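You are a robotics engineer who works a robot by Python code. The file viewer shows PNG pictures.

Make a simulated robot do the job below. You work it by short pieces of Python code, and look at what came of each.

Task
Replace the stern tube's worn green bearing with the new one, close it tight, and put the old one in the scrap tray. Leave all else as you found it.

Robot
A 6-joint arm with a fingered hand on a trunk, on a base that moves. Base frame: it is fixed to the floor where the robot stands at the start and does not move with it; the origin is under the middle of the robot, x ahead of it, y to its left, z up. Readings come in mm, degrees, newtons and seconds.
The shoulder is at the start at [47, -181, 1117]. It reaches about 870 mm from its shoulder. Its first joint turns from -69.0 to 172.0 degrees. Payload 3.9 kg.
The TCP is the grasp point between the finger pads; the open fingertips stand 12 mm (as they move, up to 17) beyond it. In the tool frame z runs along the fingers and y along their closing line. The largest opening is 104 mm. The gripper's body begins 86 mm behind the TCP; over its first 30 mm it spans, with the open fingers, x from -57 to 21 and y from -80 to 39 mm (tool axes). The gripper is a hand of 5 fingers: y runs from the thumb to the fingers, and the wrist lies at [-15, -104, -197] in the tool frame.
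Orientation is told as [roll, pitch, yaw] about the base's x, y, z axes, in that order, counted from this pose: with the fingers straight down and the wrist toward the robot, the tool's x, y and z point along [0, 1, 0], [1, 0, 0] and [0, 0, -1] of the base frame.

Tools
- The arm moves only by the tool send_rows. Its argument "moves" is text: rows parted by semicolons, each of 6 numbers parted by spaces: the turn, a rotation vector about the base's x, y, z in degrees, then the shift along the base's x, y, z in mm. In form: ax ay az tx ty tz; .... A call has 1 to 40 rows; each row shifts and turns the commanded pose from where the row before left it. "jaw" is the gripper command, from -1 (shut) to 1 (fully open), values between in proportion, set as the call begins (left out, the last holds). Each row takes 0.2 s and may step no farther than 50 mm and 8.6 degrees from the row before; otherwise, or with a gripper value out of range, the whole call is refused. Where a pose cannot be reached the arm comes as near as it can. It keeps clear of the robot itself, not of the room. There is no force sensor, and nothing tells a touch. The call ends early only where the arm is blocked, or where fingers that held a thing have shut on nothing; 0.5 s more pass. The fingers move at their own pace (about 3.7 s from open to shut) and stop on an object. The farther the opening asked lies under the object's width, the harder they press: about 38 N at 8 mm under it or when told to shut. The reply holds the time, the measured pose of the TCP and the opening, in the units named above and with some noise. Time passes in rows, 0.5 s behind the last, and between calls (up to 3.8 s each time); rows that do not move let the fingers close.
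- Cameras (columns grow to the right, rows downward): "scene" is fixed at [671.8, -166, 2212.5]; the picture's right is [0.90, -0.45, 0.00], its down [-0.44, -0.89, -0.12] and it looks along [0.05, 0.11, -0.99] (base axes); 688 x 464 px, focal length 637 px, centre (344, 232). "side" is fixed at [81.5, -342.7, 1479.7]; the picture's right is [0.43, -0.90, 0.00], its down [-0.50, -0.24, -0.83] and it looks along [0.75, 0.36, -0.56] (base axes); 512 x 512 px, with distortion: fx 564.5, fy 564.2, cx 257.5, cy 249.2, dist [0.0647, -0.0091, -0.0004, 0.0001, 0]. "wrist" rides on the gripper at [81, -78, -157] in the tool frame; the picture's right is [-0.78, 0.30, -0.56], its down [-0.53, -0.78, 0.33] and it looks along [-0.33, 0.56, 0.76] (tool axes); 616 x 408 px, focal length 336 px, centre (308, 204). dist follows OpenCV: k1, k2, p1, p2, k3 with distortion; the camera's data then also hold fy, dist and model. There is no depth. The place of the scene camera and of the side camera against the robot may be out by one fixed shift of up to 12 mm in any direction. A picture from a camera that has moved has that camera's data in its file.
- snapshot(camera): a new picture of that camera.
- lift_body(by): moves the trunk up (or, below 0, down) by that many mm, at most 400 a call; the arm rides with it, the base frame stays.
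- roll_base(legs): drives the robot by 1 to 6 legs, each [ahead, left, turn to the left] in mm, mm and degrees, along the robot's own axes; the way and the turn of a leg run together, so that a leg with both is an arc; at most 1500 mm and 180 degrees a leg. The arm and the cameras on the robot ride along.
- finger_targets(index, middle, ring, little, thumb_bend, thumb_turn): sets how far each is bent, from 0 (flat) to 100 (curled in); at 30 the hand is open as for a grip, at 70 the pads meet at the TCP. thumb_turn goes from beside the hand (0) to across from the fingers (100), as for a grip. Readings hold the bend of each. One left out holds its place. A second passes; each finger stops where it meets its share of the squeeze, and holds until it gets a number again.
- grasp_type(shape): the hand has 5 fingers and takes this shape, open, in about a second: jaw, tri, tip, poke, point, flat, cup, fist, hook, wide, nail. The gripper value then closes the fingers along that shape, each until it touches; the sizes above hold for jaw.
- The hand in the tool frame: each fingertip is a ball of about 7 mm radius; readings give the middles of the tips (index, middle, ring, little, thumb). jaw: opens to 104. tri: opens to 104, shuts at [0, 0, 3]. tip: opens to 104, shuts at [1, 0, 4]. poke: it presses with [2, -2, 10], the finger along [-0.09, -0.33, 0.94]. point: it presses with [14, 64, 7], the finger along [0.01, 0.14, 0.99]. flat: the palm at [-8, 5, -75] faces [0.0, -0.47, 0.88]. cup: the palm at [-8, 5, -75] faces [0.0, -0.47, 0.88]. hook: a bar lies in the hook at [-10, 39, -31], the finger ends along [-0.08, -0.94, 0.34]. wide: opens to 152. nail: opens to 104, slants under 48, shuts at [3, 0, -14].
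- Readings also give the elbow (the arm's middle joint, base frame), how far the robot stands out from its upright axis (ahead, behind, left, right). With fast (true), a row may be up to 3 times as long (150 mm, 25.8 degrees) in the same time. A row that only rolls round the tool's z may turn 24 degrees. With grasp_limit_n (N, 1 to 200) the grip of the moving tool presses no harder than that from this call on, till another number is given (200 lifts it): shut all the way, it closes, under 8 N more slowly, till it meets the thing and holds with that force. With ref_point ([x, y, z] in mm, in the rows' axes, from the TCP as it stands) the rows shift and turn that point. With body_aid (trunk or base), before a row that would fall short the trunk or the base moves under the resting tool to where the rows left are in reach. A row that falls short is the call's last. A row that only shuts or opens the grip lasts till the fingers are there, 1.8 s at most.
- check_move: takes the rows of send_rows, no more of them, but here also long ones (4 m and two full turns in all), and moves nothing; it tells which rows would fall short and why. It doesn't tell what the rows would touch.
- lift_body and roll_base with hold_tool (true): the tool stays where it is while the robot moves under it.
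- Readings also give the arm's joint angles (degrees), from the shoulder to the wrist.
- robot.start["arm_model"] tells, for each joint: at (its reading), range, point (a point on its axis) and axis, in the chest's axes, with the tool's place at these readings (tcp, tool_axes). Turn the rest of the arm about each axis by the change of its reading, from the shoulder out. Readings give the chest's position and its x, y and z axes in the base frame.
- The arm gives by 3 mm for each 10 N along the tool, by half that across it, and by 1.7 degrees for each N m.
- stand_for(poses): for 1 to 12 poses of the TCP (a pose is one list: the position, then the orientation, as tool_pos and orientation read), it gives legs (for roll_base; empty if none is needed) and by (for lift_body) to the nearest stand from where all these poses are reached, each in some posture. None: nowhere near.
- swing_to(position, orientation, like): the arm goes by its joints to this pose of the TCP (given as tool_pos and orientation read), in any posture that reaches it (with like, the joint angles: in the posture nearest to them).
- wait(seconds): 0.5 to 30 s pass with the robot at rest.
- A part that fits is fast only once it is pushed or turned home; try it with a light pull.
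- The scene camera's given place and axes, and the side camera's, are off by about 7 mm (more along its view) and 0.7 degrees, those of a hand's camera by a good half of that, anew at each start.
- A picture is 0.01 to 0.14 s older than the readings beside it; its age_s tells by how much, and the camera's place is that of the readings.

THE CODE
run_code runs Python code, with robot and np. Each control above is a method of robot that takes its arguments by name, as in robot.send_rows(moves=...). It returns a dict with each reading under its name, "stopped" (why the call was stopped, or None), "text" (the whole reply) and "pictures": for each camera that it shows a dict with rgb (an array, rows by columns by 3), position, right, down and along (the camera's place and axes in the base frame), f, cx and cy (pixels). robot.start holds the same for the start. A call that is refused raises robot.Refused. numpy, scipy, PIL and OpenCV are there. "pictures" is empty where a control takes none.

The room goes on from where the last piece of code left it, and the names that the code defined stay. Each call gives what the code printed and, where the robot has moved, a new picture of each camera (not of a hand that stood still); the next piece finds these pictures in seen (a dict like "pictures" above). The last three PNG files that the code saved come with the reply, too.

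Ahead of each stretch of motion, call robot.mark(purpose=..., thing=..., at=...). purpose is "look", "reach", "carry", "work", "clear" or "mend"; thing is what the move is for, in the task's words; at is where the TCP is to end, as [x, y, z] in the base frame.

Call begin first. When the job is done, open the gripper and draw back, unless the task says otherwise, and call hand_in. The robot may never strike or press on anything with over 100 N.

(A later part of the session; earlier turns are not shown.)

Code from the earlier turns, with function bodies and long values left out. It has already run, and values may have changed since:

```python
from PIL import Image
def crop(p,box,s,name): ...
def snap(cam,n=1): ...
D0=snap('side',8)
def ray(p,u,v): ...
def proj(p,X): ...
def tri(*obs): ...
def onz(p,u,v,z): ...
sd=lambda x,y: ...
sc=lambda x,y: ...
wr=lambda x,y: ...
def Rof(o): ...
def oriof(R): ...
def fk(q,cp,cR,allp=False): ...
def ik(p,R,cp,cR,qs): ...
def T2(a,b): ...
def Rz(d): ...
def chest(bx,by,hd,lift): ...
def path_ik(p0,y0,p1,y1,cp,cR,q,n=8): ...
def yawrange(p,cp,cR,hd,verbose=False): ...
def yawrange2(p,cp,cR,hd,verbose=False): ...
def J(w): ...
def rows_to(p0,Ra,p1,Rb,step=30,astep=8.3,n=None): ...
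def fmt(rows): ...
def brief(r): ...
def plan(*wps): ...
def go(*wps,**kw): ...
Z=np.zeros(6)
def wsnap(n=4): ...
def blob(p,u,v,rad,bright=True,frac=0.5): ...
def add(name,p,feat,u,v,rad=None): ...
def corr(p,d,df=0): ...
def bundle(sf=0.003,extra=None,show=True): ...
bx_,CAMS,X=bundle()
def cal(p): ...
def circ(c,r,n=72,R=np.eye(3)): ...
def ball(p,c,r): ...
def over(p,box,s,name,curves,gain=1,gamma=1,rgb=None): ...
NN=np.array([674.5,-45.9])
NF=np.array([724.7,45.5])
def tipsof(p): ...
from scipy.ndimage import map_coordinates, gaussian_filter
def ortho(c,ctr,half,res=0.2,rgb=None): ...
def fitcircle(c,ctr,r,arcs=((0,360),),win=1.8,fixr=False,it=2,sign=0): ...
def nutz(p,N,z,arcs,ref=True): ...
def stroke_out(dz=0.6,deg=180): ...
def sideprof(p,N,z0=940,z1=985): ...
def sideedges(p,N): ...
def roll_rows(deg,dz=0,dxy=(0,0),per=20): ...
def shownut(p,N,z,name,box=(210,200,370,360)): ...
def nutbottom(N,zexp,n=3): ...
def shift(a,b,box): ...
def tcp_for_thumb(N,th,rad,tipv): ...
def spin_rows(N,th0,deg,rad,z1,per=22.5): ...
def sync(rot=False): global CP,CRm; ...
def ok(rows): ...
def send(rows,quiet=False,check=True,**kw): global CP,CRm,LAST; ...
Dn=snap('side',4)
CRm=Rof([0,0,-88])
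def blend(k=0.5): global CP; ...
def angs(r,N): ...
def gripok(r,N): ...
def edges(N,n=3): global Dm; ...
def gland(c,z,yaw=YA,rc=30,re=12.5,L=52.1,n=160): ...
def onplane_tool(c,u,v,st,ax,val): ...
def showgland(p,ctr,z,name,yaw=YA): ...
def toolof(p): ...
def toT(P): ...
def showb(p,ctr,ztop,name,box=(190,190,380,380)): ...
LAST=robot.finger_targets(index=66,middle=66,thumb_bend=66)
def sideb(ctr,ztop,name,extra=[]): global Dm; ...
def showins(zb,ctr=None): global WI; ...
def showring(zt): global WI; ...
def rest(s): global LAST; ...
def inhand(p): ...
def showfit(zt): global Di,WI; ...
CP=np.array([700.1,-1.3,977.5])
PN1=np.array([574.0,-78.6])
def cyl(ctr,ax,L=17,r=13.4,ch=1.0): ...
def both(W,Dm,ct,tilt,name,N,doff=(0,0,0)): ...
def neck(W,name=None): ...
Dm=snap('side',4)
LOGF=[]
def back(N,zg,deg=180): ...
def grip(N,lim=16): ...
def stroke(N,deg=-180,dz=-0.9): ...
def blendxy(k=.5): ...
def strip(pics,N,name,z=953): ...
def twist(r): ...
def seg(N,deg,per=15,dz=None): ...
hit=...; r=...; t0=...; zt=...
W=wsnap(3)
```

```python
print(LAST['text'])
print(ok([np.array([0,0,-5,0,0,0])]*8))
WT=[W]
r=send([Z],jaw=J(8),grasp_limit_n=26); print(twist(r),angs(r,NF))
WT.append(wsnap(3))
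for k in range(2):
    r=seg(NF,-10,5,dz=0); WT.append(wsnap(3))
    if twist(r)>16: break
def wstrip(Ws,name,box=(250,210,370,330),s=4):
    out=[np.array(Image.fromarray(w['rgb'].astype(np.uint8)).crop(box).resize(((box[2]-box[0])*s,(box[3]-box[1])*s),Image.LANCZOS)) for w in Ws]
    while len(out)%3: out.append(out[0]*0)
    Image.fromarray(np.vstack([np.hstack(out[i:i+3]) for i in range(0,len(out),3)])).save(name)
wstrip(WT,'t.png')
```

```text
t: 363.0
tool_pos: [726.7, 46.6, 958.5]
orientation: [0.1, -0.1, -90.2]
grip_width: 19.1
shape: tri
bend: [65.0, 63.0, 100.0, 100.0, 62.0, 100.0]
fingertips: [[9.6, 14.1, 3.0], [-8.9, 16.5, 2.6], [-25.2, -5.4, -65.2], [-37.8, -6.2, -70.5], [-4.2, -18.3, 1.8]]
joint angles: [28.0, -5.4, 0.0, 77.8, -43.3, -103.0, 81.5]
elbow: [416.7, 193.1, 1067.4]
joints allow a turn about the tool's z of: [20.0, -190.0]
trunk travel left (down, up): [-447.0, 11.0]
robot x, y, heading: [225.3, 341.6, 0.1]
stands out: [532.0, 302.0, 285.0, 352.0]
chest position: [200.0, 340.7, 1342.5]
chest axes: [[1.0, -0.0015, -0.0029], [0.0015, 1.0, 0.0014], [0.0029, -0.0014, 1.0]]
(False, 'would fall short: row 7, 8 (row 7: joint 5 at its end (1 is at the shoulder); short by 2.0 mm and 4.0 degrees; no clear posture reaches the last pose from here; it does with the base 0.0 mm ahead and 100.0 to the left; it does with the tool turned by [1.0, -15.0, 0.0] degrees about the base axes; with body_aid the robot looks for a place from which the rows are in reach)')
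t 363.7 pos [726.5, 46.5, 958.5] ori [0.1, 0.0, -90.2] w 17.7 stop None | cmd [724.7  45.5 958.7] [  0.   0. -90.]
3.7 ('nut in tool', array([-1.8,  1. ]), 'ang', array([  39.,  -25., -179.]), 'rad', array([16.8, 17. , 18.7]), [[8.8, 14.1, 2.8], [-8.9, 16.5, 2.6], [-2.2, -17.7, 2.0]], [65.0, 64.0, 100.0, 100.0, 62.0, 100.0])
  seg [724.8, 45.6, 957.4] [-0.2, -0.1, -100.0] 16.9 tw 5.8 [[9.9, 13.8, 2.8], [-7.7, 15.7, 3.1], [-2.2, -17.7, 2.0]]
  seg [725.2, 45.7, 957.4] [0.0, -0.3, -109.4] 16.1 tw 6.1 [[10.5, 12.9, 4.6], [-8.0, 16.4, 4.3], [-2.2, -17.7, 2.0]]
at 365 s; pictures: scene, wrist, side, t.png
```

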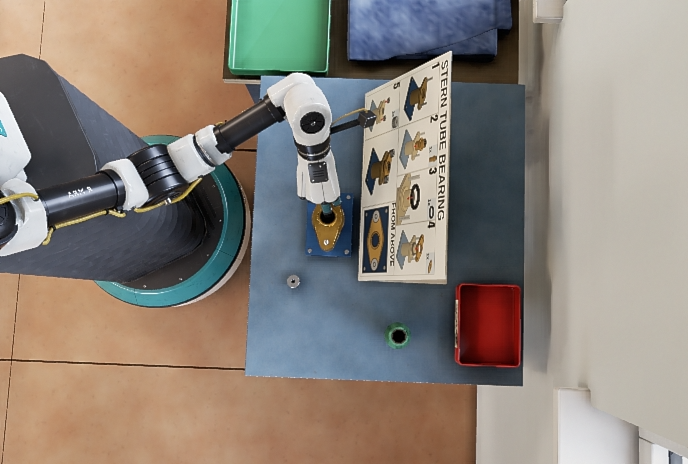

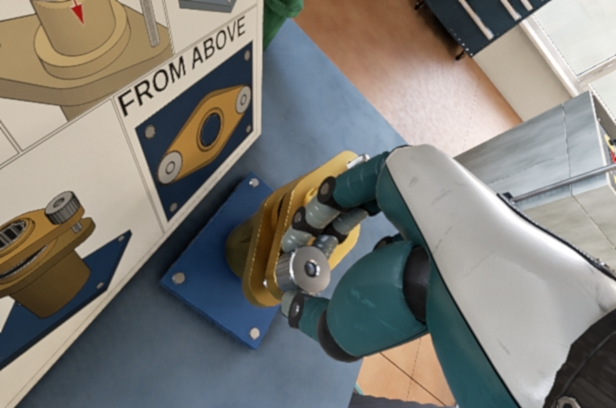

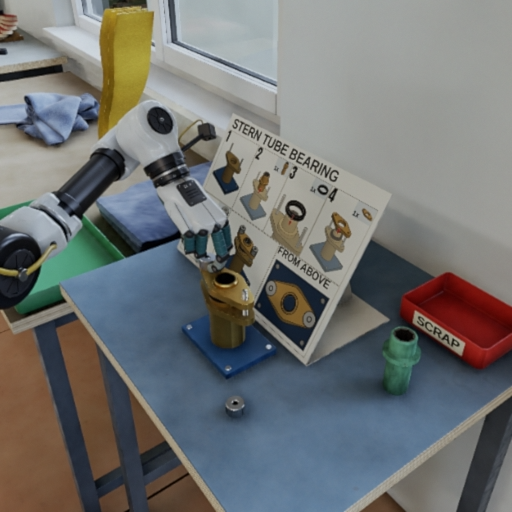

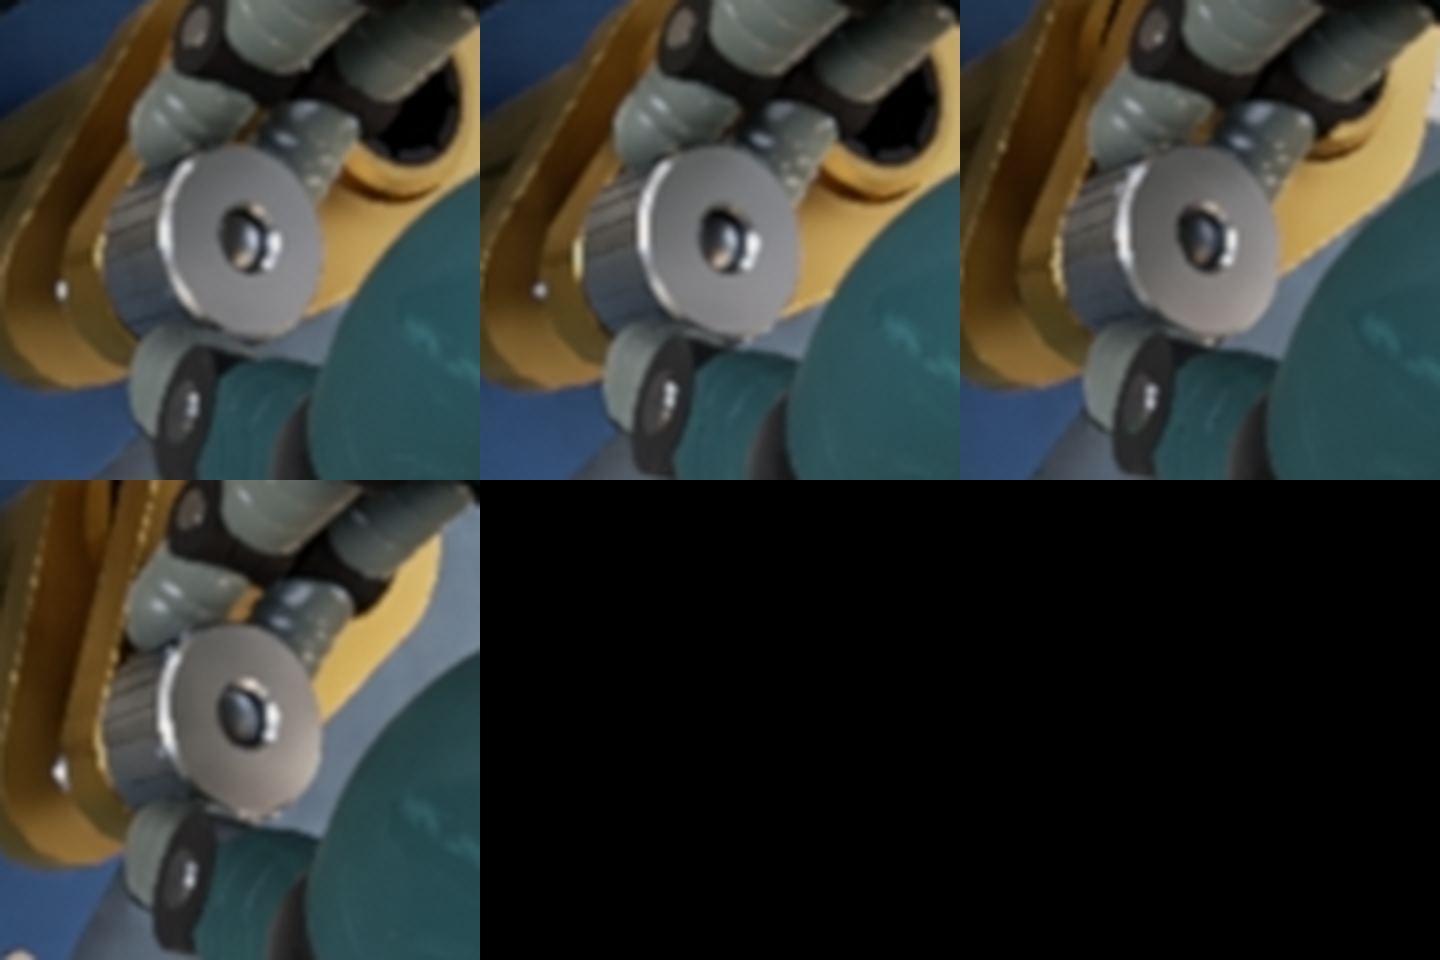

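```python
def nutfit(W,N,z=962.4):
    c=cal(W); tp,R=toolof(W)
    f=fitcircle(c,[tp[0],tp[1],z-0.8],13.2,win=3,it=2,fixr=True)
    f=fitcircle(c,f[0],13.2,win=1.2,it=2,fixr=True)
    return c,f[0]
def unwrap(W,N,z=962.4,span=60,rel=True):
    c,C=nutfit(W,N,z); d=c['position'][:2]-C[:2]; a0=np.degrees(np.arctan2(d[1],d[0]))
    A=np.radians(a0+np.arange(-span,span,.125)); zs=np.arange(z+1,z-19,-.125)
    P=np.stack([C[0]+13.4*np.cos(A)[None]+0*zs[:,None],C[1]+13.4*np.sin(A)[None]+0*zs[:,None],zs[:,None]+0*A[None]],-1)
    uv=proj(c,P.reshape(-1,3))-.5
    v=map_coordinates(c['rgb'].mean(2),[uv[:,1],uv[:,0]],order=3).reshape(len(zs),len(A))
    return a0,v,C
def showun(Ws,N,name,z=962.4):
    out=[]
    for w in Ws:
        a0,v,C=unwrap(w,N,z); hp=v-gaussian_filter(v,(2,30))
        pr=hp[40:130].mean(0); A=a0+np.arange(-60,60,.125); m=np.exp(-((A-a0)/30)**2)
        sp={n:(pr*m*np.exp(-1j*n*np.radians(A))).sum()/m.sum() for n in (16,18,20,24,28,30,32,36,40,48)}
        print(round(a0,1),C.round(1),{n:(round(abs(s),1),round(-np.degrees(np.angle(s))/n%(360/n),1)) for n,s in sp.items()})
        out.append(np.clip(128+hp*5,0,255)); out.append(np.zeros((4,v.shape[1])))
    Image.fromarray(np.vstack(out).astype(np.uint8)).save(name)
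np.set_printoptions(legacy='1.25')
showun(WT,NF,'t.png')
```

```text
42.1 [722.6  45.3 961.6] {16: (0.2, 13.8), 18: (0.4, 1.4), 20: (0.4, 5.4), 24: (0.8, 3.6), 28: (0.6, 7.2), 30: (0.5, 8.4), 32: (0.3, 9.7), 36: (0.1, 0.5), 40: (0.1, 6.4), 48: (0.2, 2.9)}
42.1 [722.7  45.3 961.6] {16: (0.2, 13.1), 18: (0.3, 0.2), 20: (0.2, 3.5), 24: (0.9, 2.9), 28: (0.6, 6.5), 30: (0.4, 7.1), 32: (0.4, 8.6), 36: (0.0, 1.0), 40: (0.2, 4.9), 48: (0.3, 1.5)}
31.9 [724.1  46.7 961.6] {16: (0.3, 3.7), 18: (0.2, 9.9), 20: (0.2, 13.1), 24: (0.8, 8.2), 28: (0.4, 10.6), 30: (0.1, 8.5), 32: (0.2, 9.3), 36: (0.2, 5.5), 40: (0.1, 6.8), 48: (0.1, 0.5)}
23.1 [724.2  46.3 961.6] {16: (0.4, 1.1), 18: (0.3, 4.3), 20: (0.3, 4.9), 24: (0.9, 3.3), 28: (0.7, 5.1), 30: (0.2, 6.9), 32: (0.2, 10.4), 36: (0.1, 2.8), 40: (0.3, 0.6), 48: (0.3, 2.7)}
at 365 s; pictures: t.png
```

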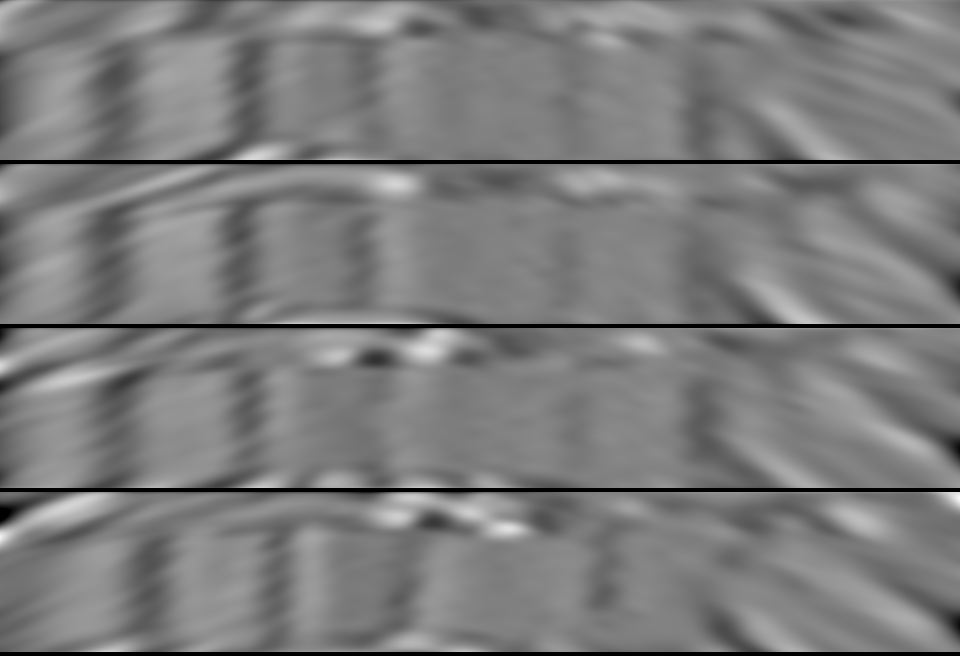

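```python
r=seg(NF,-8,4,dz=0); WT.append(wsnap(3))
showun(WT[-3:],NF,'t.png'); print(r['joint angles'] if 'joint angles' in r else r['text'])
```

```text
seg [725.2, 39.1, 957.5] [0.3, -0.7, -117.9] 12.5 tw -71.3 [[8.2, 8.2, 1.7], [-9.1, 11.2, 3.1], [14.6, 4.6, -5.6]]
31.9 [724.1  46.7 961.6] {16: (0.3, 3.7), 18: (0.2, 9.9), 20: (0.2, 13.1), 24: (0.8, 8.2), 28: (0.4, 10.6), 30: (0.1, 8.5), 32: (0.2, 9.3), 36: (0.2, 5.5), 40: (0.1, 6.8), 48: (0.1, 0.5)}
23.1 [724.2  46.3 961.6] {16: (0.4, 1.1), 18: (0.3, 4.3), 20: (0.3, 4.9), 24: (0.9, 3.3), 28: (0.7, 5.1), 30: (0.2, 6.9), 32: (0.2, 10.4), 36: (0.1, 2.8), 40: (0.3, 0.6), 48: (0.3, 2.7)}
16.7 [724.3  36.7 961.6] {16: (0.4, 9.7), 18: (0.3, 7.0), 20: (0.3, 6.2), 24: (0.1, 10.8), 28: (0.1, 1.8), 30: (0.1, 4.2), 32: (0.1, 7.1), 36: (0.4, 9.2), 40: (0.4, 0.6), 48: (0.2, 3.3)}
[37.3, -4.2, 0.0, 62.2, -39.7, -115.2, 108.7]
at 366 s; pictures: scene, wrist, side, t.png
```

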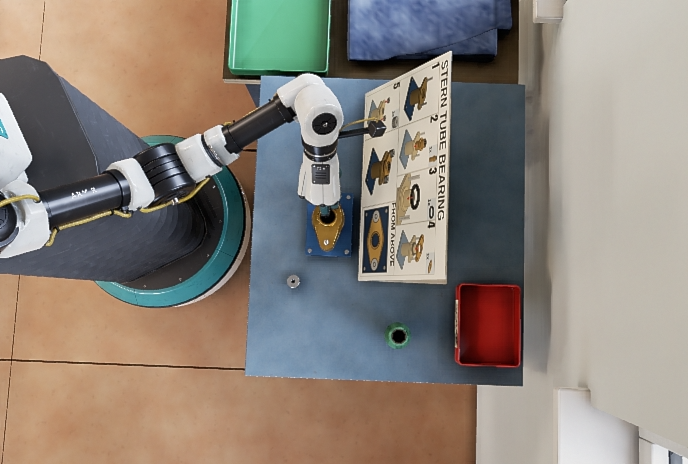

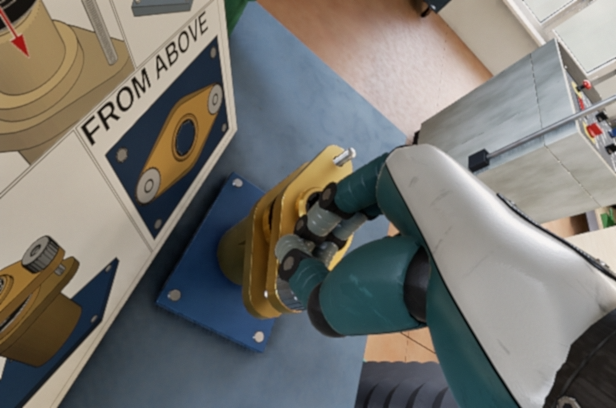

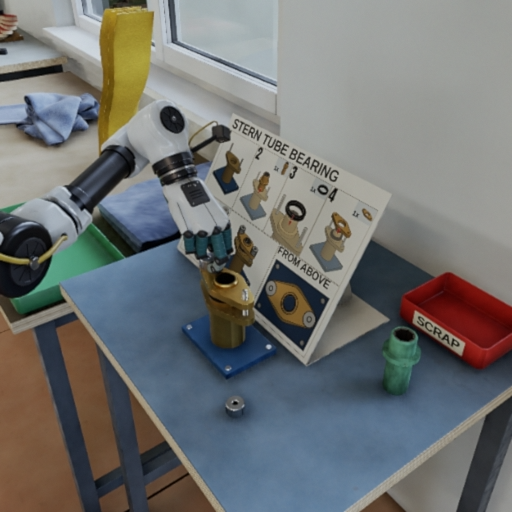

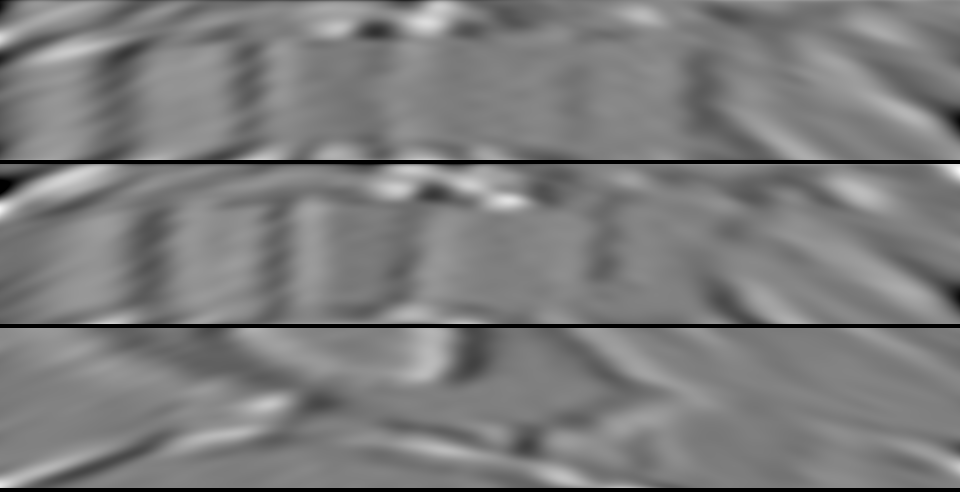

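```python
robot.mark(purpose='mend',thing='far gland nut',at=[*NF,959.5])
r=send([np.array([0,0,0,0,0,3.]),np.array([0,0,0,0,0,6.]),np.array([0,0,0,0,0,6.]),np.array([0,0,3,0,0,2.])],jaw=J(40),grasp_limit_n=16)
print(angs(r,NF))
r=send(roll_rows(85,0,NF-CP[:2],per=20))
print(angs(r,NF))
W=wsnap(4); WT.append(W); showun([W],NF,'u.png'); wstrip([W],'t.png'); print(edges(NF))
```

```text
Traceback (most recent call last):
  File "code99", line 2, in <module>
    r=send([np.array([0,0,0,0,0,3.]),np.array([0,0,0,0,0,6.]),np.array([0,0,0,0,0,6.]),np.array([0,0,3,0,0,2.])],jaw=J(40),grasp_limit_n=16)
  File "code33", line 6, in send
    if not good: raise RuntimeError(t)
                 ^^^^^^^^^^^^^^^^^^^^^
RuntimeError: would fall short: row 1, 2, 3 (row 1: joint 5 at its end (1 is at the shoulder); short by 5.0 mm and 0.0 degrees; no clear posture reaches the last pose from here; it does with the base 0.0 mm ahead and 100.0 to the left; it does with the tool turned by [5.0, -14.0, 0.0] degrees about the base axes; with body_aid the robot looks for a place from which the rows are in reach)
at 366 s; pictures: scene, wrist, side
```

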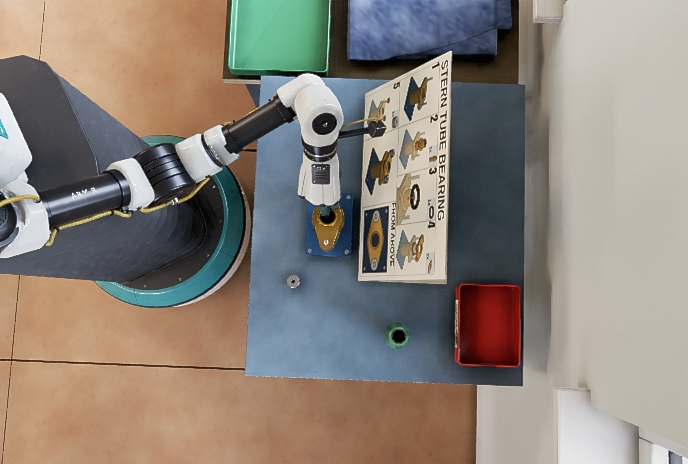

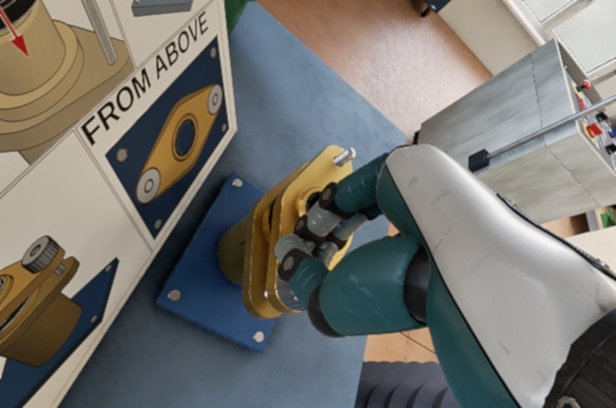

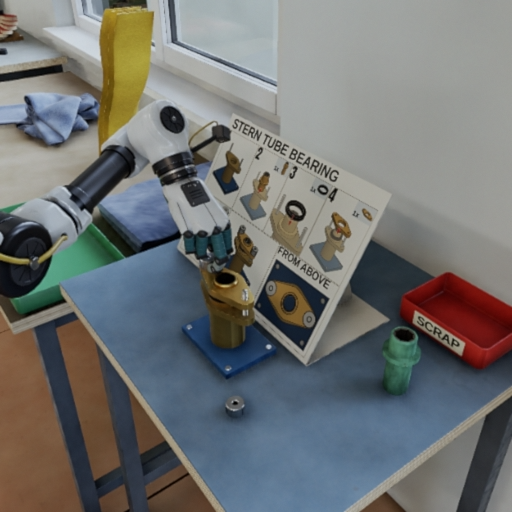

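```python
rows=[np.array([0,0,3,0,-2,3.]),np.array([0,0,2,0,0,6.]),np.array([0,0,2,0,1,6.]),np.array([0,0,4,0,1,2.])]
print(ok(rows))
rows+=roll_rows(77,0,NF-CP[:2],per=20)
r=send(rows,jaw=J(40),grasp_limit_n=16)
print(angs(r,NF))
W=wsnap(4); WT.append(W); showun([W],NF,'u.png'); wstrip([W],'t.png'); print(edges(NF))
```

```text
(True, 'every row is in reach')
t 368.7 pos [723.9, 46.3, 975.8] ori [-0.3, -0.1, -29.6] w 41.3 stop None | cmd [724.7  45.5 975.7] [  0.   0. -30.]
('nut in tool', array([-0.3,  1.1]), 'ang', array([  19.,  -19., -179.]), 'rad', array([27.8, 27.1, 29. ]), [[8.8, 27.4, 3.6], [-9.3, 26.6, 4.1], [-0.9, -27.9, 2.9]], [55.0, 55.0, 95.0, 96.0, 53.0, 100.0])
103.0 [724.1  43.4 961.6] {16: (0.2, 0.7), 18: (0.5, 11.2), 20: (0.6, 1.9), 24: (0.9, 9.7), 28: (0.5, 11.2), 30: (0.2, 8.4), 32: (0.2, 4.4), 36: (0.2, 5.6), 40: (0.2, 5.9), 48: (0.2, 3.5)}
[(945.7, 4), (962.2, 16), (974.0, 14)]
at 369 s; pictures: scene, wrist, side, u.png, t.png
```

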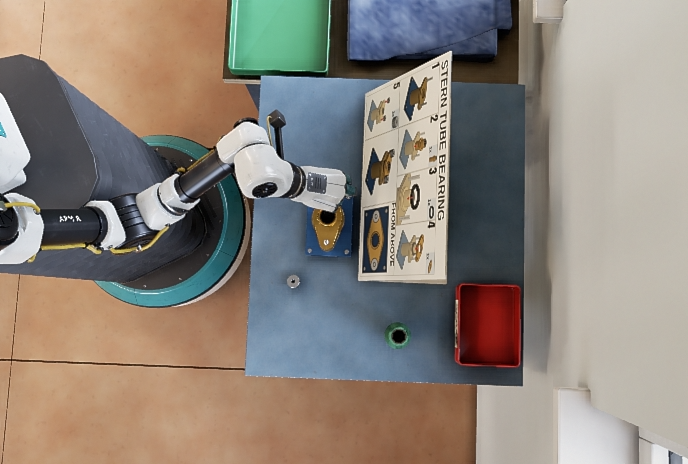

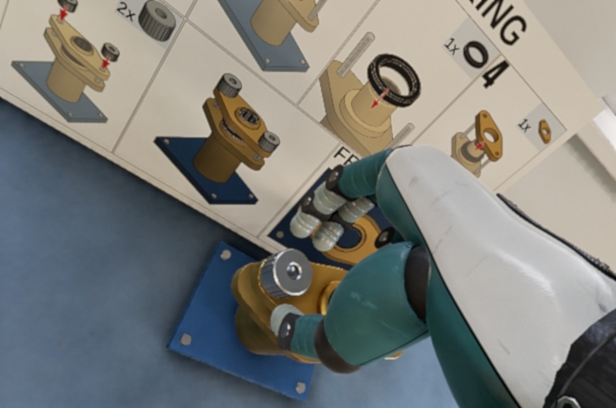

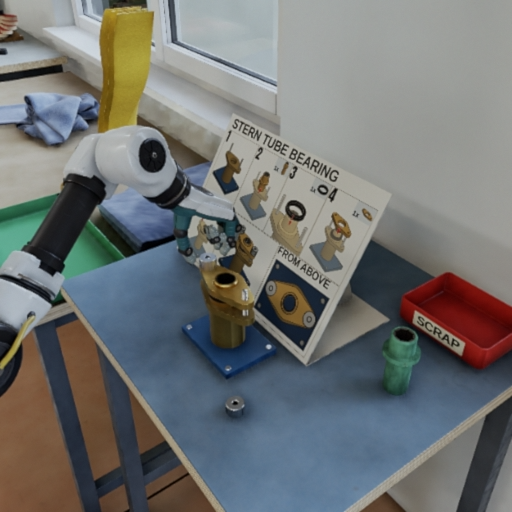

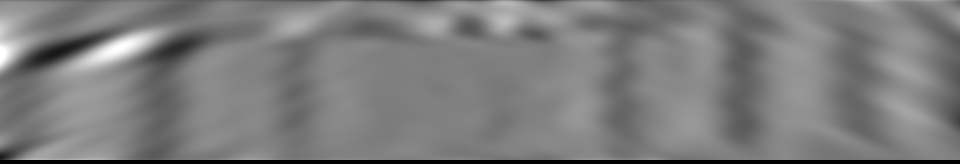

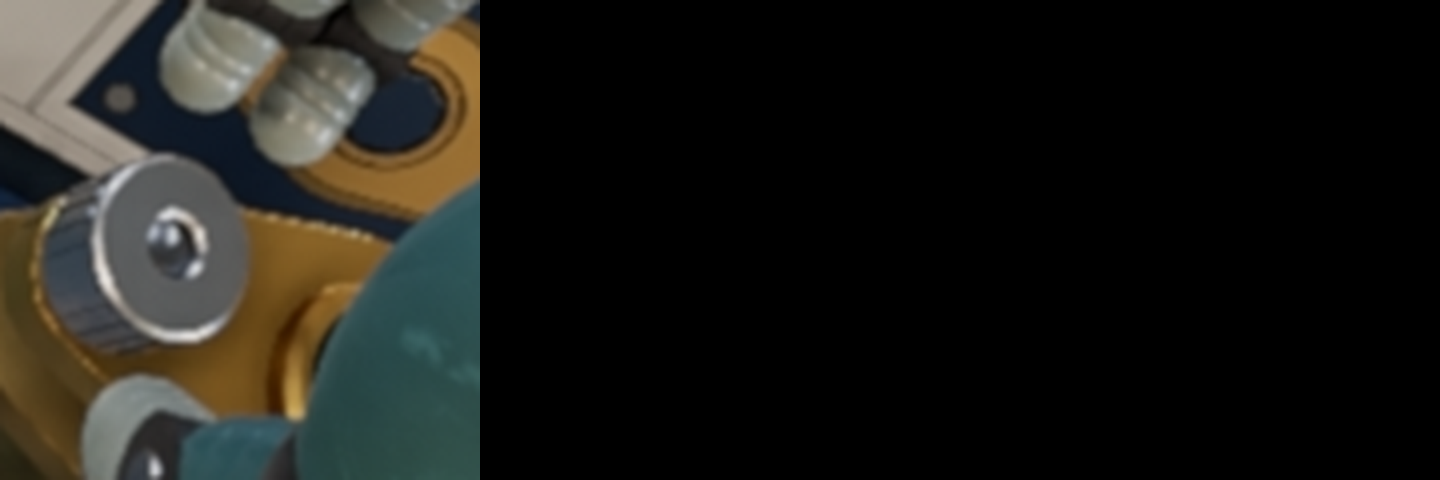

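```python
def phase(w,N,z=962.4):
    a0,v,C=unwrap(w,N,z); hp=v-gaussian_filter(v,(2,30))
    pr=hp[40:130].mean(0); A=a0+np.arange(-60,60,.125); m=np.exp(-((A-a0)/30)**2)
    s=(pr*m*np.exp(-24j*np.radians(A))).sum()/m.sum(); return round(-np.degrees(np.angle(s))/24%15,1),round(abs(s),2)
go(([724.7,44.8,963],None,7),([724.7,44.8,959.3],None,4),jaw=J(36))
robot.mark(purpose='work',thing='far gland nut',at=[*NF,959.3])
r=grip(NF,22); t0=twist(r); blendxy(.4)
WT=[wsnap(3)]; ph=phase(WT[0],NF); print(t0,ph)
def tighten(N,t0,n=5,d=10,z=962.4):
    ph=phase(WT[-1],N,z)[0]
    for k in range(n):
        r=seg(N,-d,5,dz=0); WT.append(wsnap(3)); p=phase(WT[-1],N,z); dp=(ph-p[0]+2.5)%15-2.5; ph=p[0]
        print('   nut turned',round(dp,1),p)
        if abs(twist(r)-t0)>12 or (dp<2.5 and k>=1) or not gripok(r,N): break
tighten(CP[:2].copy(),t0)
wstrip(WT,'t.png'); showun(WT,NF,'u.png')
```

```text
t 369.8 pos [725.2, 44.4, 960.2] ori [-0.2, -0.1, -29.7] w 35.3 stop None | cmd [724.7  44.8 959.3] [  0.   0. -30.]
 grip 17.0 ('nut in tool', array([-0.6,  0.9]), 'ang', array([ 33., -28., 177.]), 'rad', array([17.8, 17.2, 18.3]))
-0.4 (5.0, 0.23)
  seg [725.4, 46.0, 959.7] [0.1, 0.0, -39.8] 16.1 tw 7.2 [[8.9, 15.3, 4.3], [-8.8, 16.1, 3.9], [-4.2, -18.0, 2.4]]
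   nut turned 8.6 (11.4, 0.2)
  seg [725.3, 45.9, 959.8] [0.3, -0.1, -49.6] 15.6 tw 8.7 [[9.3, 14.3, 4.3], [-8.8, 16.1, 3.9], [-4.6, -16.5, 1.9]]
   nut turned -1.5 (12.9, 0.39)
102.7 [724.6  42.  961.6] {16: (0.7, 0.2), 18: (0.8, 13.1), 20: (1.0, 4.7), 24: (0.2, 5.0), 28: (0.3, 5.0), 30: (0.4, 0.3), 32: (0.4, 7.4), 36: (0.2, 9.9), 40: (0.1, 2.4), 48: (0.2, 5.3)}
92.1 [722.4  43.7 961.6] {16: (0.3, 15.3), 18: (0.4, 15.3), 20: (0.8, 4.4), 24: (0.2, 11.4), 28: (0.8, 11.4), 30: (0.5, 5.8), 32: (0.2, 2.3), 36: (0.1, 7.2), 40: (0.4, 8.1), 48: (0.2, 4.4)}
82.8 [723.4  44.8 961.6] {16: (0.3, 13.3), 18: (0.4, 0.6), 20: (0.3, 6.0), 24: (0.4, 12.9), 28: (0.5, 8.7), 30: (0.2, 3.2), 32: (0.3, 10.7), 36: (0.3, 2.1), 40: (0.2, 0.6), 48: (0.1, 2.8)}
at 373 s; pictures: scene, wrist, side, t.png, u.png
```

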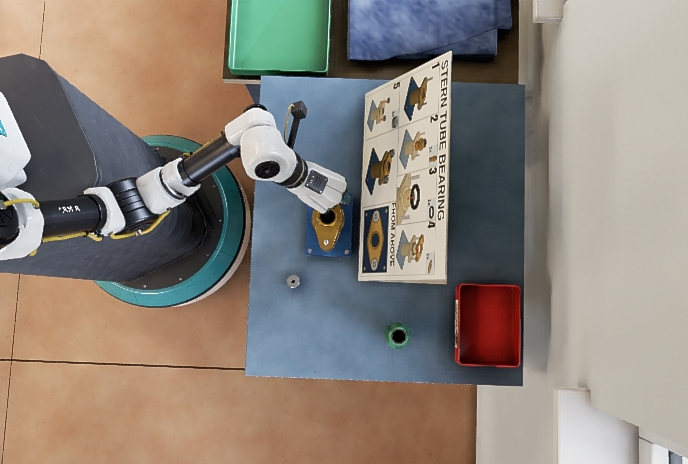

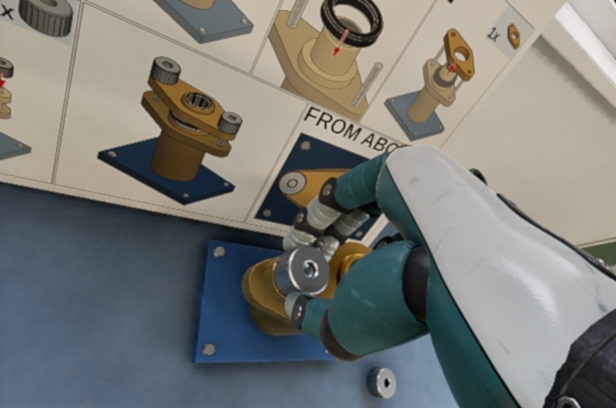

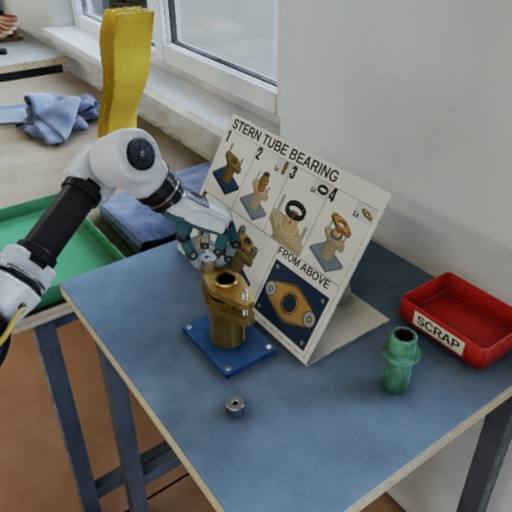

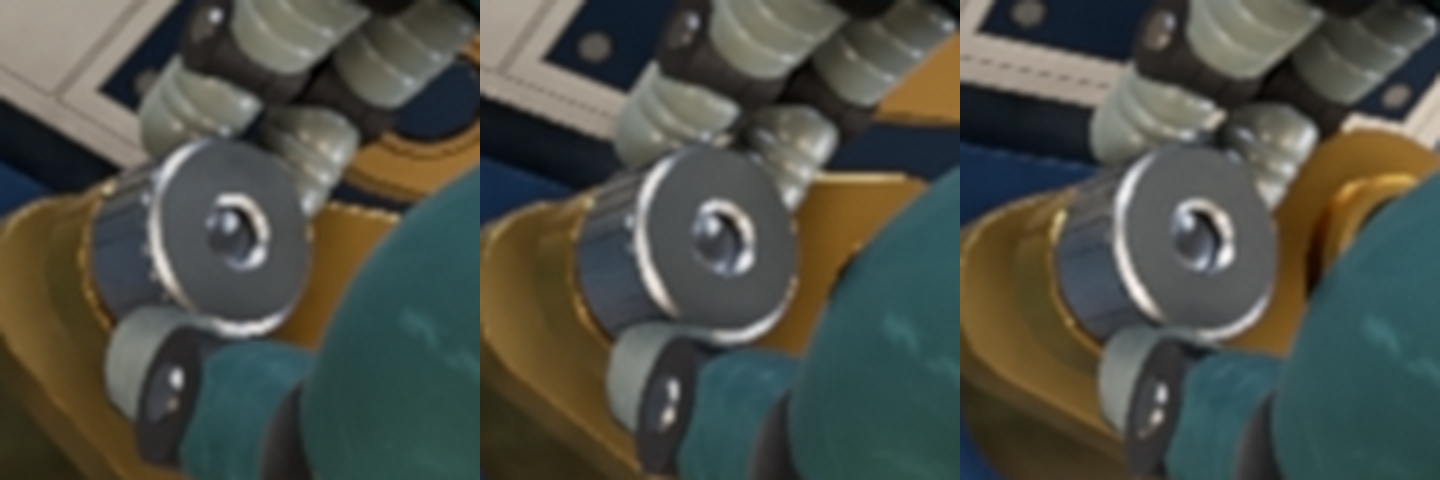

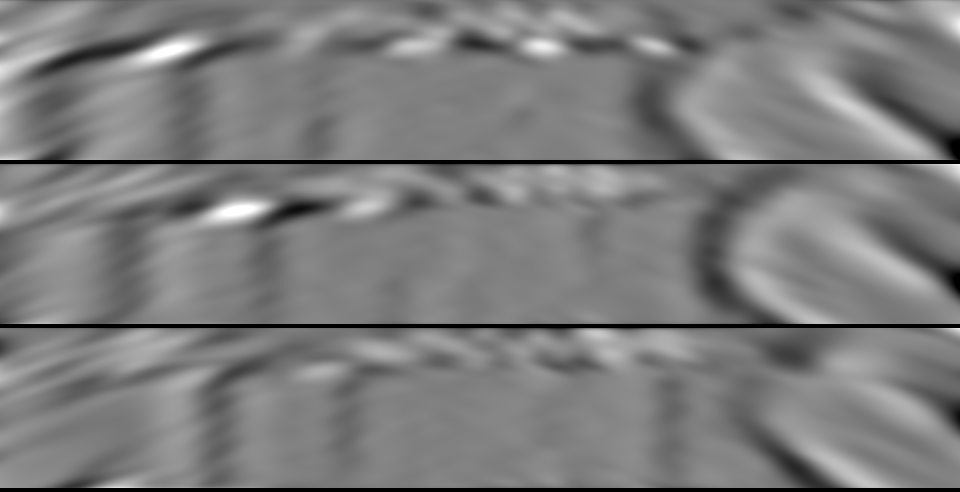

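```python
r=send([np.array([0,0,-2,0,0,0]),np.array([0,0,-5,0,0,0]),np.array([0,0,-5,0,0,0])],jaw=J(4),grasp_limit_n=30)
print(twist(r),angs(r,NF)); WT.append(wsnap(3))
wstrip(WT[-3:],'t.png'); showun(WT[-3:],NF,'u.png')
```

```text
t 373.9 pos [724.0, 45.8, 959.6] ori [0.0, 0.1, -61.3] w 14.1 stop None | cmd [724.5  45.5 959.3] [  0.   0. -62.]
10.2 ('nut in tool', array([0.5, 0.6]), 'ang', array([  39.,  -30., -165.]), 'rad', array([17.1, 17.6, 18. ]), [[11.2, 13.9, 3.8], [-8.2, 15.9, 4.2], [-4.2, -16.8, 2.1]], [64.0, 63.0, 100.0, 100.0, 62.0, 100.0])
92.1 [722.4  43.7 961.6] {16: (0.3, 15.3), 18: (0.4, 15.3), 20: (0.8, 4.4), 24: (0.2, 11.4), 28: (0.8, 11.4), 30: (0.5, 5.8), 32: (0.2, 2.3), 36: (0.1, 7.2), 40: (0.4, 8.1), 48: (0.2, 4.4)}
82.8 [723.4  44.8 961.6] {16: (0.3, 13.3), 18: (0.4, 0.6), 20: (0.3, 6.0), 24: (0.4, 12.9), 28: (0.5, 8.7), 30: (0.2, 3.2), 32: (0.3, 10.7), 36: (0.3, 2.1), 40: (0.2, 0.6), 48: (0.1, 2.8)}
70.9 [724.8  44.1 961.6] {16: (0.6, 21.3), 18: (0.6, 4.2), 20: (0.7, 8.2), 24: (0.2, 12.6), 28: (0.5, 6.6), 30: (0.3, 0.3), 32: (0.2, 7.1), 36: (0.3, 7.0), 40: (0.2, 2.8), 48: (0.2, 3.0)}
at 374 s; pictures: scene, wrist, side, t.png, u.png
```

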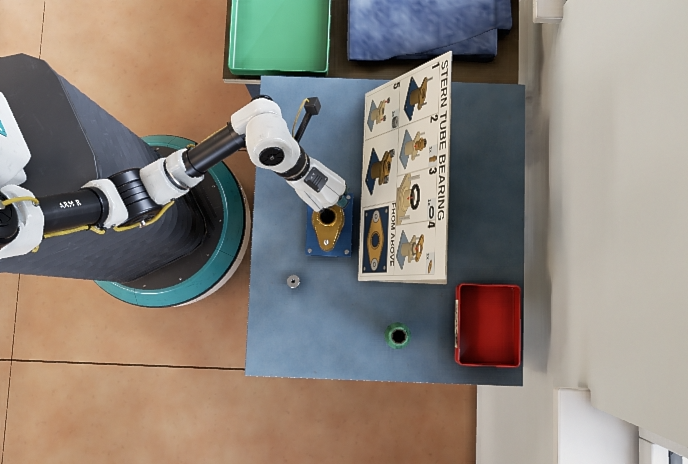

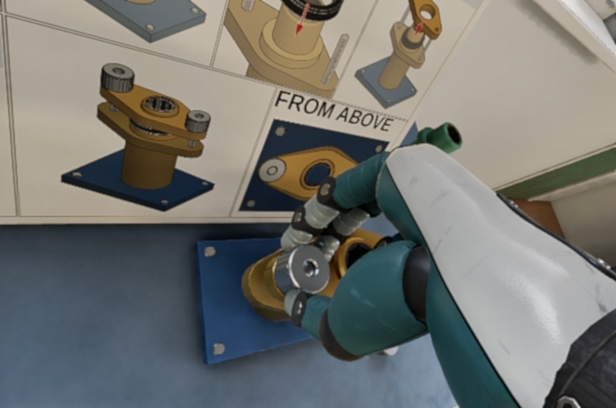

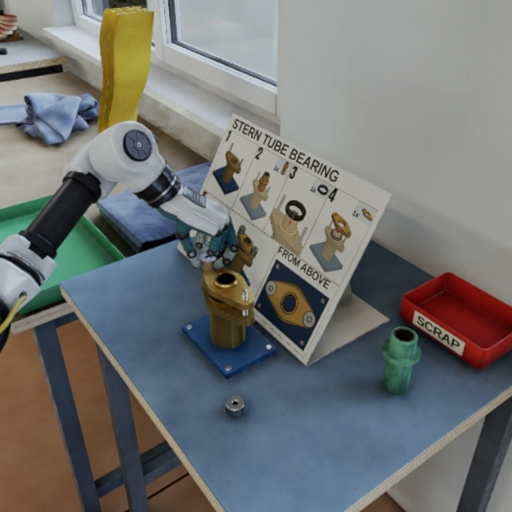

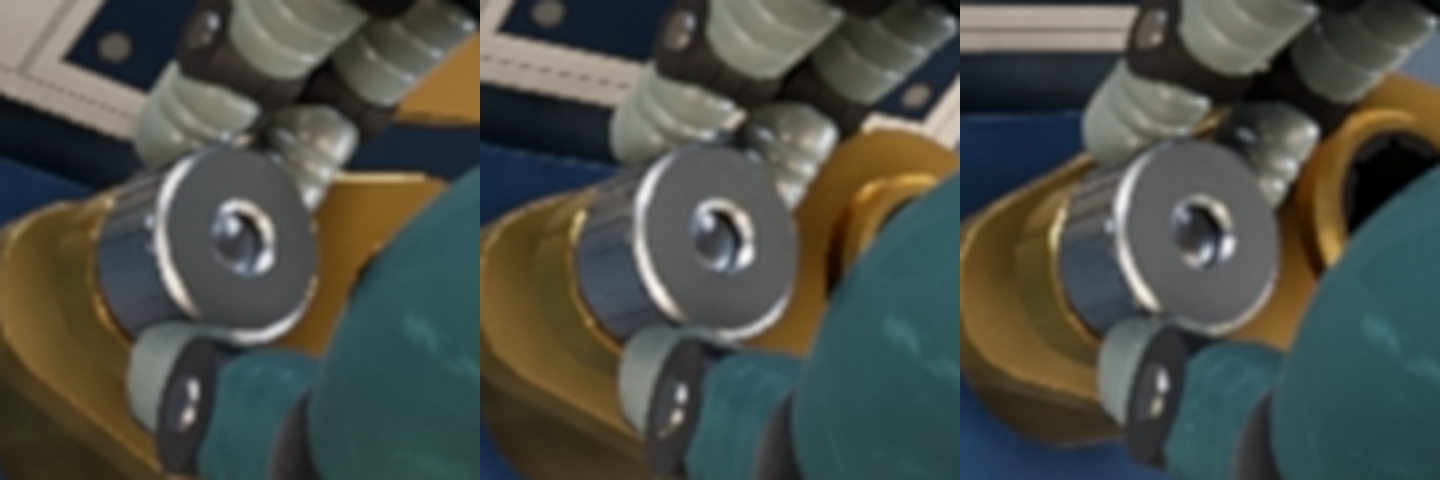

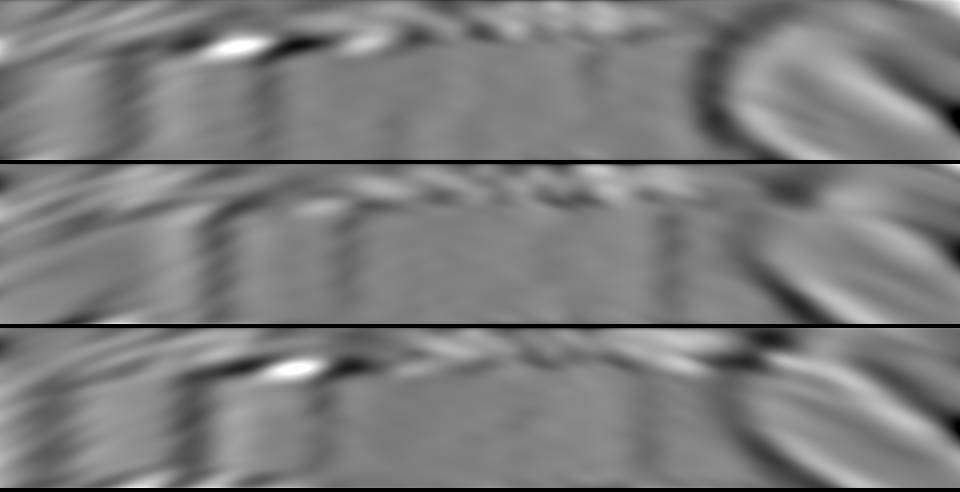

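```python
rows=[Z]+plan(([724.5,45.3,968],None,9),([724,44,986],-58,18),([600,-56,986],-5,34),([*PN1,950],5,34),([*PN1,872],10,34),([*PN1,857],10,15))
print(ok(rows))
sv=(CP.copy(),CRm.copy())
full=plan(([724.5,45.3,968],None,90),([724,44,986],-58,180),([600,-56,986],-5,340),([*PN1,950],5,340),([*PN1,834],10,340),([*PN1,985],45,340),([*NN,1003],90,340),([*NN,962],90,340))
print(len(full),ok(full+[np.array([0,0,-45,0,0,0])]*4))
```

```text
(False, "would fall short: row 11, 12, 13 (row 11: the arm can't take that pose from this posture; short by 11.0 mm and 3.0 degrees; another posture of the arm reaches the last pose; with body_aid the robot looks for a place from which the rows are in reach)")
24 (False, "would fall short: row 9, 10, 11, 12, 15, 16, 17, 18, 19 (row 9: the arm can't take that pose from this posture; short by 10.0 mm and 3.0 degrees; another posture of the arm reaches the last pose; with body_aid the robot looks for a place from which the rows are in reach)")
at 374 s; pictures: scene, wrist, side
```

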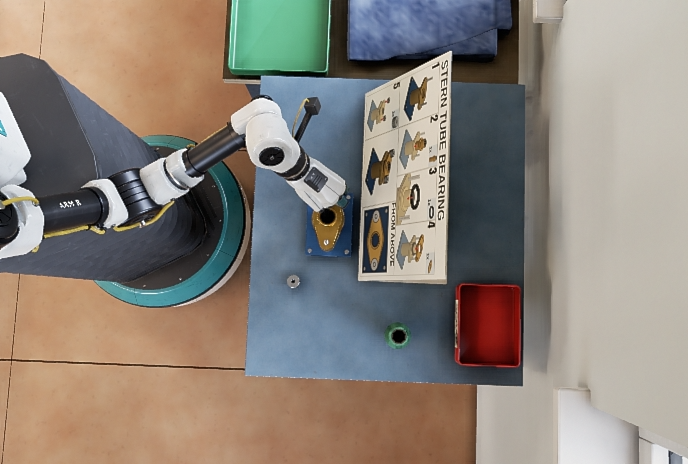

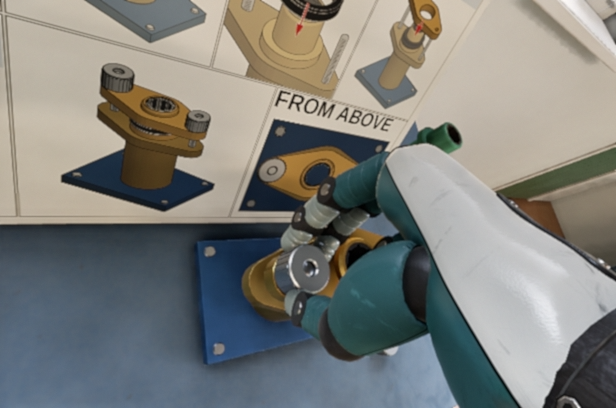

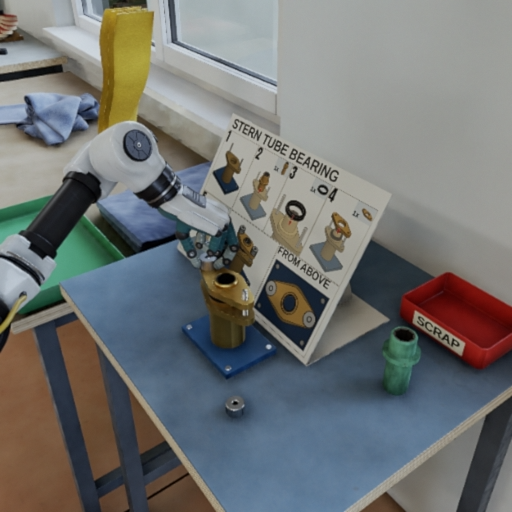

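```python
def plan1(*wps):
    rows=[];p=CP.copy();y=np.degrees(np.arctan2(CRm[1,1],CRm[0,1]))
    for P,yaw in wps:
        rows.append(np.r_[0,0,yaw-y,np.array(P,float)-p]); p=np.array(P,float); y=yaw
    return rows
for yw in (-65,-55,-45,-35,-20):
    print(yw,ok(plan1(([724,44,982],-60),([600,-56,982],yw),([*PN1,950],yw),([*PN1,834],yw),([*PN1,950],yw),([610,-66,985],yw),([*NN,990],yw),([*NN,990],20),([*NN,990],60),([*NN,990],90),([*NN,960],90),([*NN,960],0),([*NN,960],-90),([*NN,960],-110))))
print([ (j['range']) for j in robot.start['arm_model']['joints']] if 'joints' in robot.start['arm_model'] else robot.start['arm_model'])
```

```text
-65 (True, 'every row is in reach')
-55 (True, 'every row is in reach')
-45 (True, 'every row is in reach')
-35 (True, 'every row is in reach')
-20 (False, "would fall short: row 3, 5 (row 3: the arm can't take that pose from this posture; short by 28.0 mm and 0.0 degrees; another posture of the arm reaches the last pose; with body_aid the robot looks for a place from which the rows are in reach)")
{'at': [41.15, 90.61, 0.0, 120.04, 88.44, -86.44, 30.01], 'range': [[-66.0, 170.0], [-23.0, 147.0], [0.0, 0.0], [2.0, 144.0], [-164.0, 164.0], [-115.0, 115.0], [-172.0, 172.0]], 'point': [[38.7, -107.2, 1.4], [38.7, -176.9, 1.6], [37.9, -276.1, 2.8], [58.6, -507.7, 25.3], [133.2, -484.8, 90.1], [290.0, -434.6, 228.7], [328.9, -434.9, 189.8]], 'axis': [[-0.0006, -1.0, 0.0039], [-0.7524, -0.0022, -0.6587], [0.0, 0.0, 0.0], [-0.6587, 0.014, 0.7523], [0.6551, 0.5025, 0.5642], [0.3521, -0.8638, 0.3604], [0.7079, -0.0062, -0.7063]], 'slides': [False, False, False, False, False, False, False], 'tcp': [421.0, -421.1, 47.9], 'tool_axes': [[0.0014, 1.0, -0.0074], [0.9901, -0.0003, 0.1402], [0.1402, -0.0075, -0.9901]]}
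at 374 s; pictures: scene, wrist, side
```

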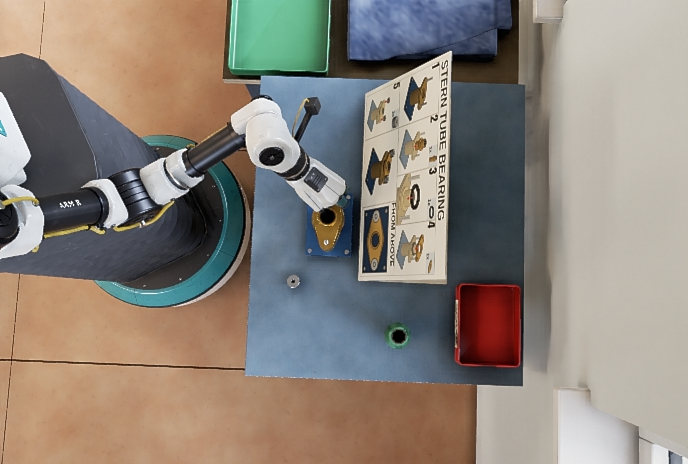

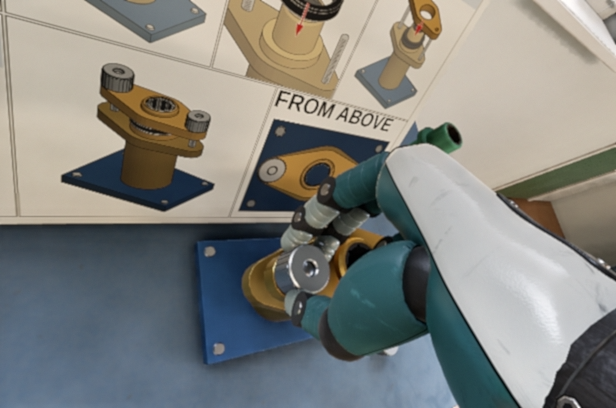

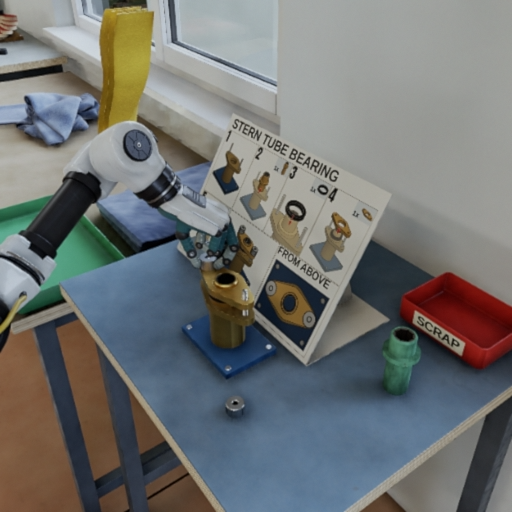

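```python
robot.mark(purpose='clear',thing='far gland nut',at=[724,44,984])
send([Z]+plan(([724.5,45.3,968],None,9),([724,44,984],-60,18)),jaw=J(44),grasp_limit_n=8)
WF=wsnap(3)
robot.mark(purpose='reach',thing='near gland nut',at=[*PN1,834])
go(([600,-56,984],-42,34),([*PN1,950],-42,34),([*PN1,872],-42,34),([*PN1,857],-42,15))
W=wsnap(3); c=cal(W)
uv=proj(c,[*PN1,836])[0].astype(int)
over(c,(uv[0]-70,uv[1]-70,uv[0]+70,uv[1]+70),6,'t.png',[circ([*PN1,836],13.4),circ([*PN1,819],13.4),circ([*PN1,836],4)])
print(fitcircle(c,[*PN1,836],4,win=2.5,it=3),toolof(W)[0]); showun([WF],NF,'u.png'); print(edges(NF))
```

```text
t 375.9 pos [724.1, 44.5, 982.3] ori [0.1, 0.2, -60.1] w 44.1 stop None | cmd [724.  44. 984.] [  0.   0. -60.]
t 379.1 pos [576.0, -76.9, 856.6] ori [0.0, 0.0, -41.9] w 44.0 stop None | cmd [574.  -78.6 857. ] [  0.   0. -42.]
(array([573.32386559, -76.7430538 , 836.        ]), 4.006140944334939, 0.09137096896805308) [575.92258732 -77.86356264 856.45525982]
72.2 [722.3  44.9 961.6] {16: (0.3, 19.1), 18: (0.7, 3.7), 20: (1.0, 9.7), 24: (0.1, 13.9), 28: (0.4, 9.1), 30: (0.2, 4.5), 32: (0.3, 9.8), 36: (0.4, 6.1), 40: (0.3, 3.3), 48: (0.1, 4.8)}
[(962.0, 19), (973.9, 13)]
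at 379 s; pictures: scene, wrist, side, t.png, u.png
```

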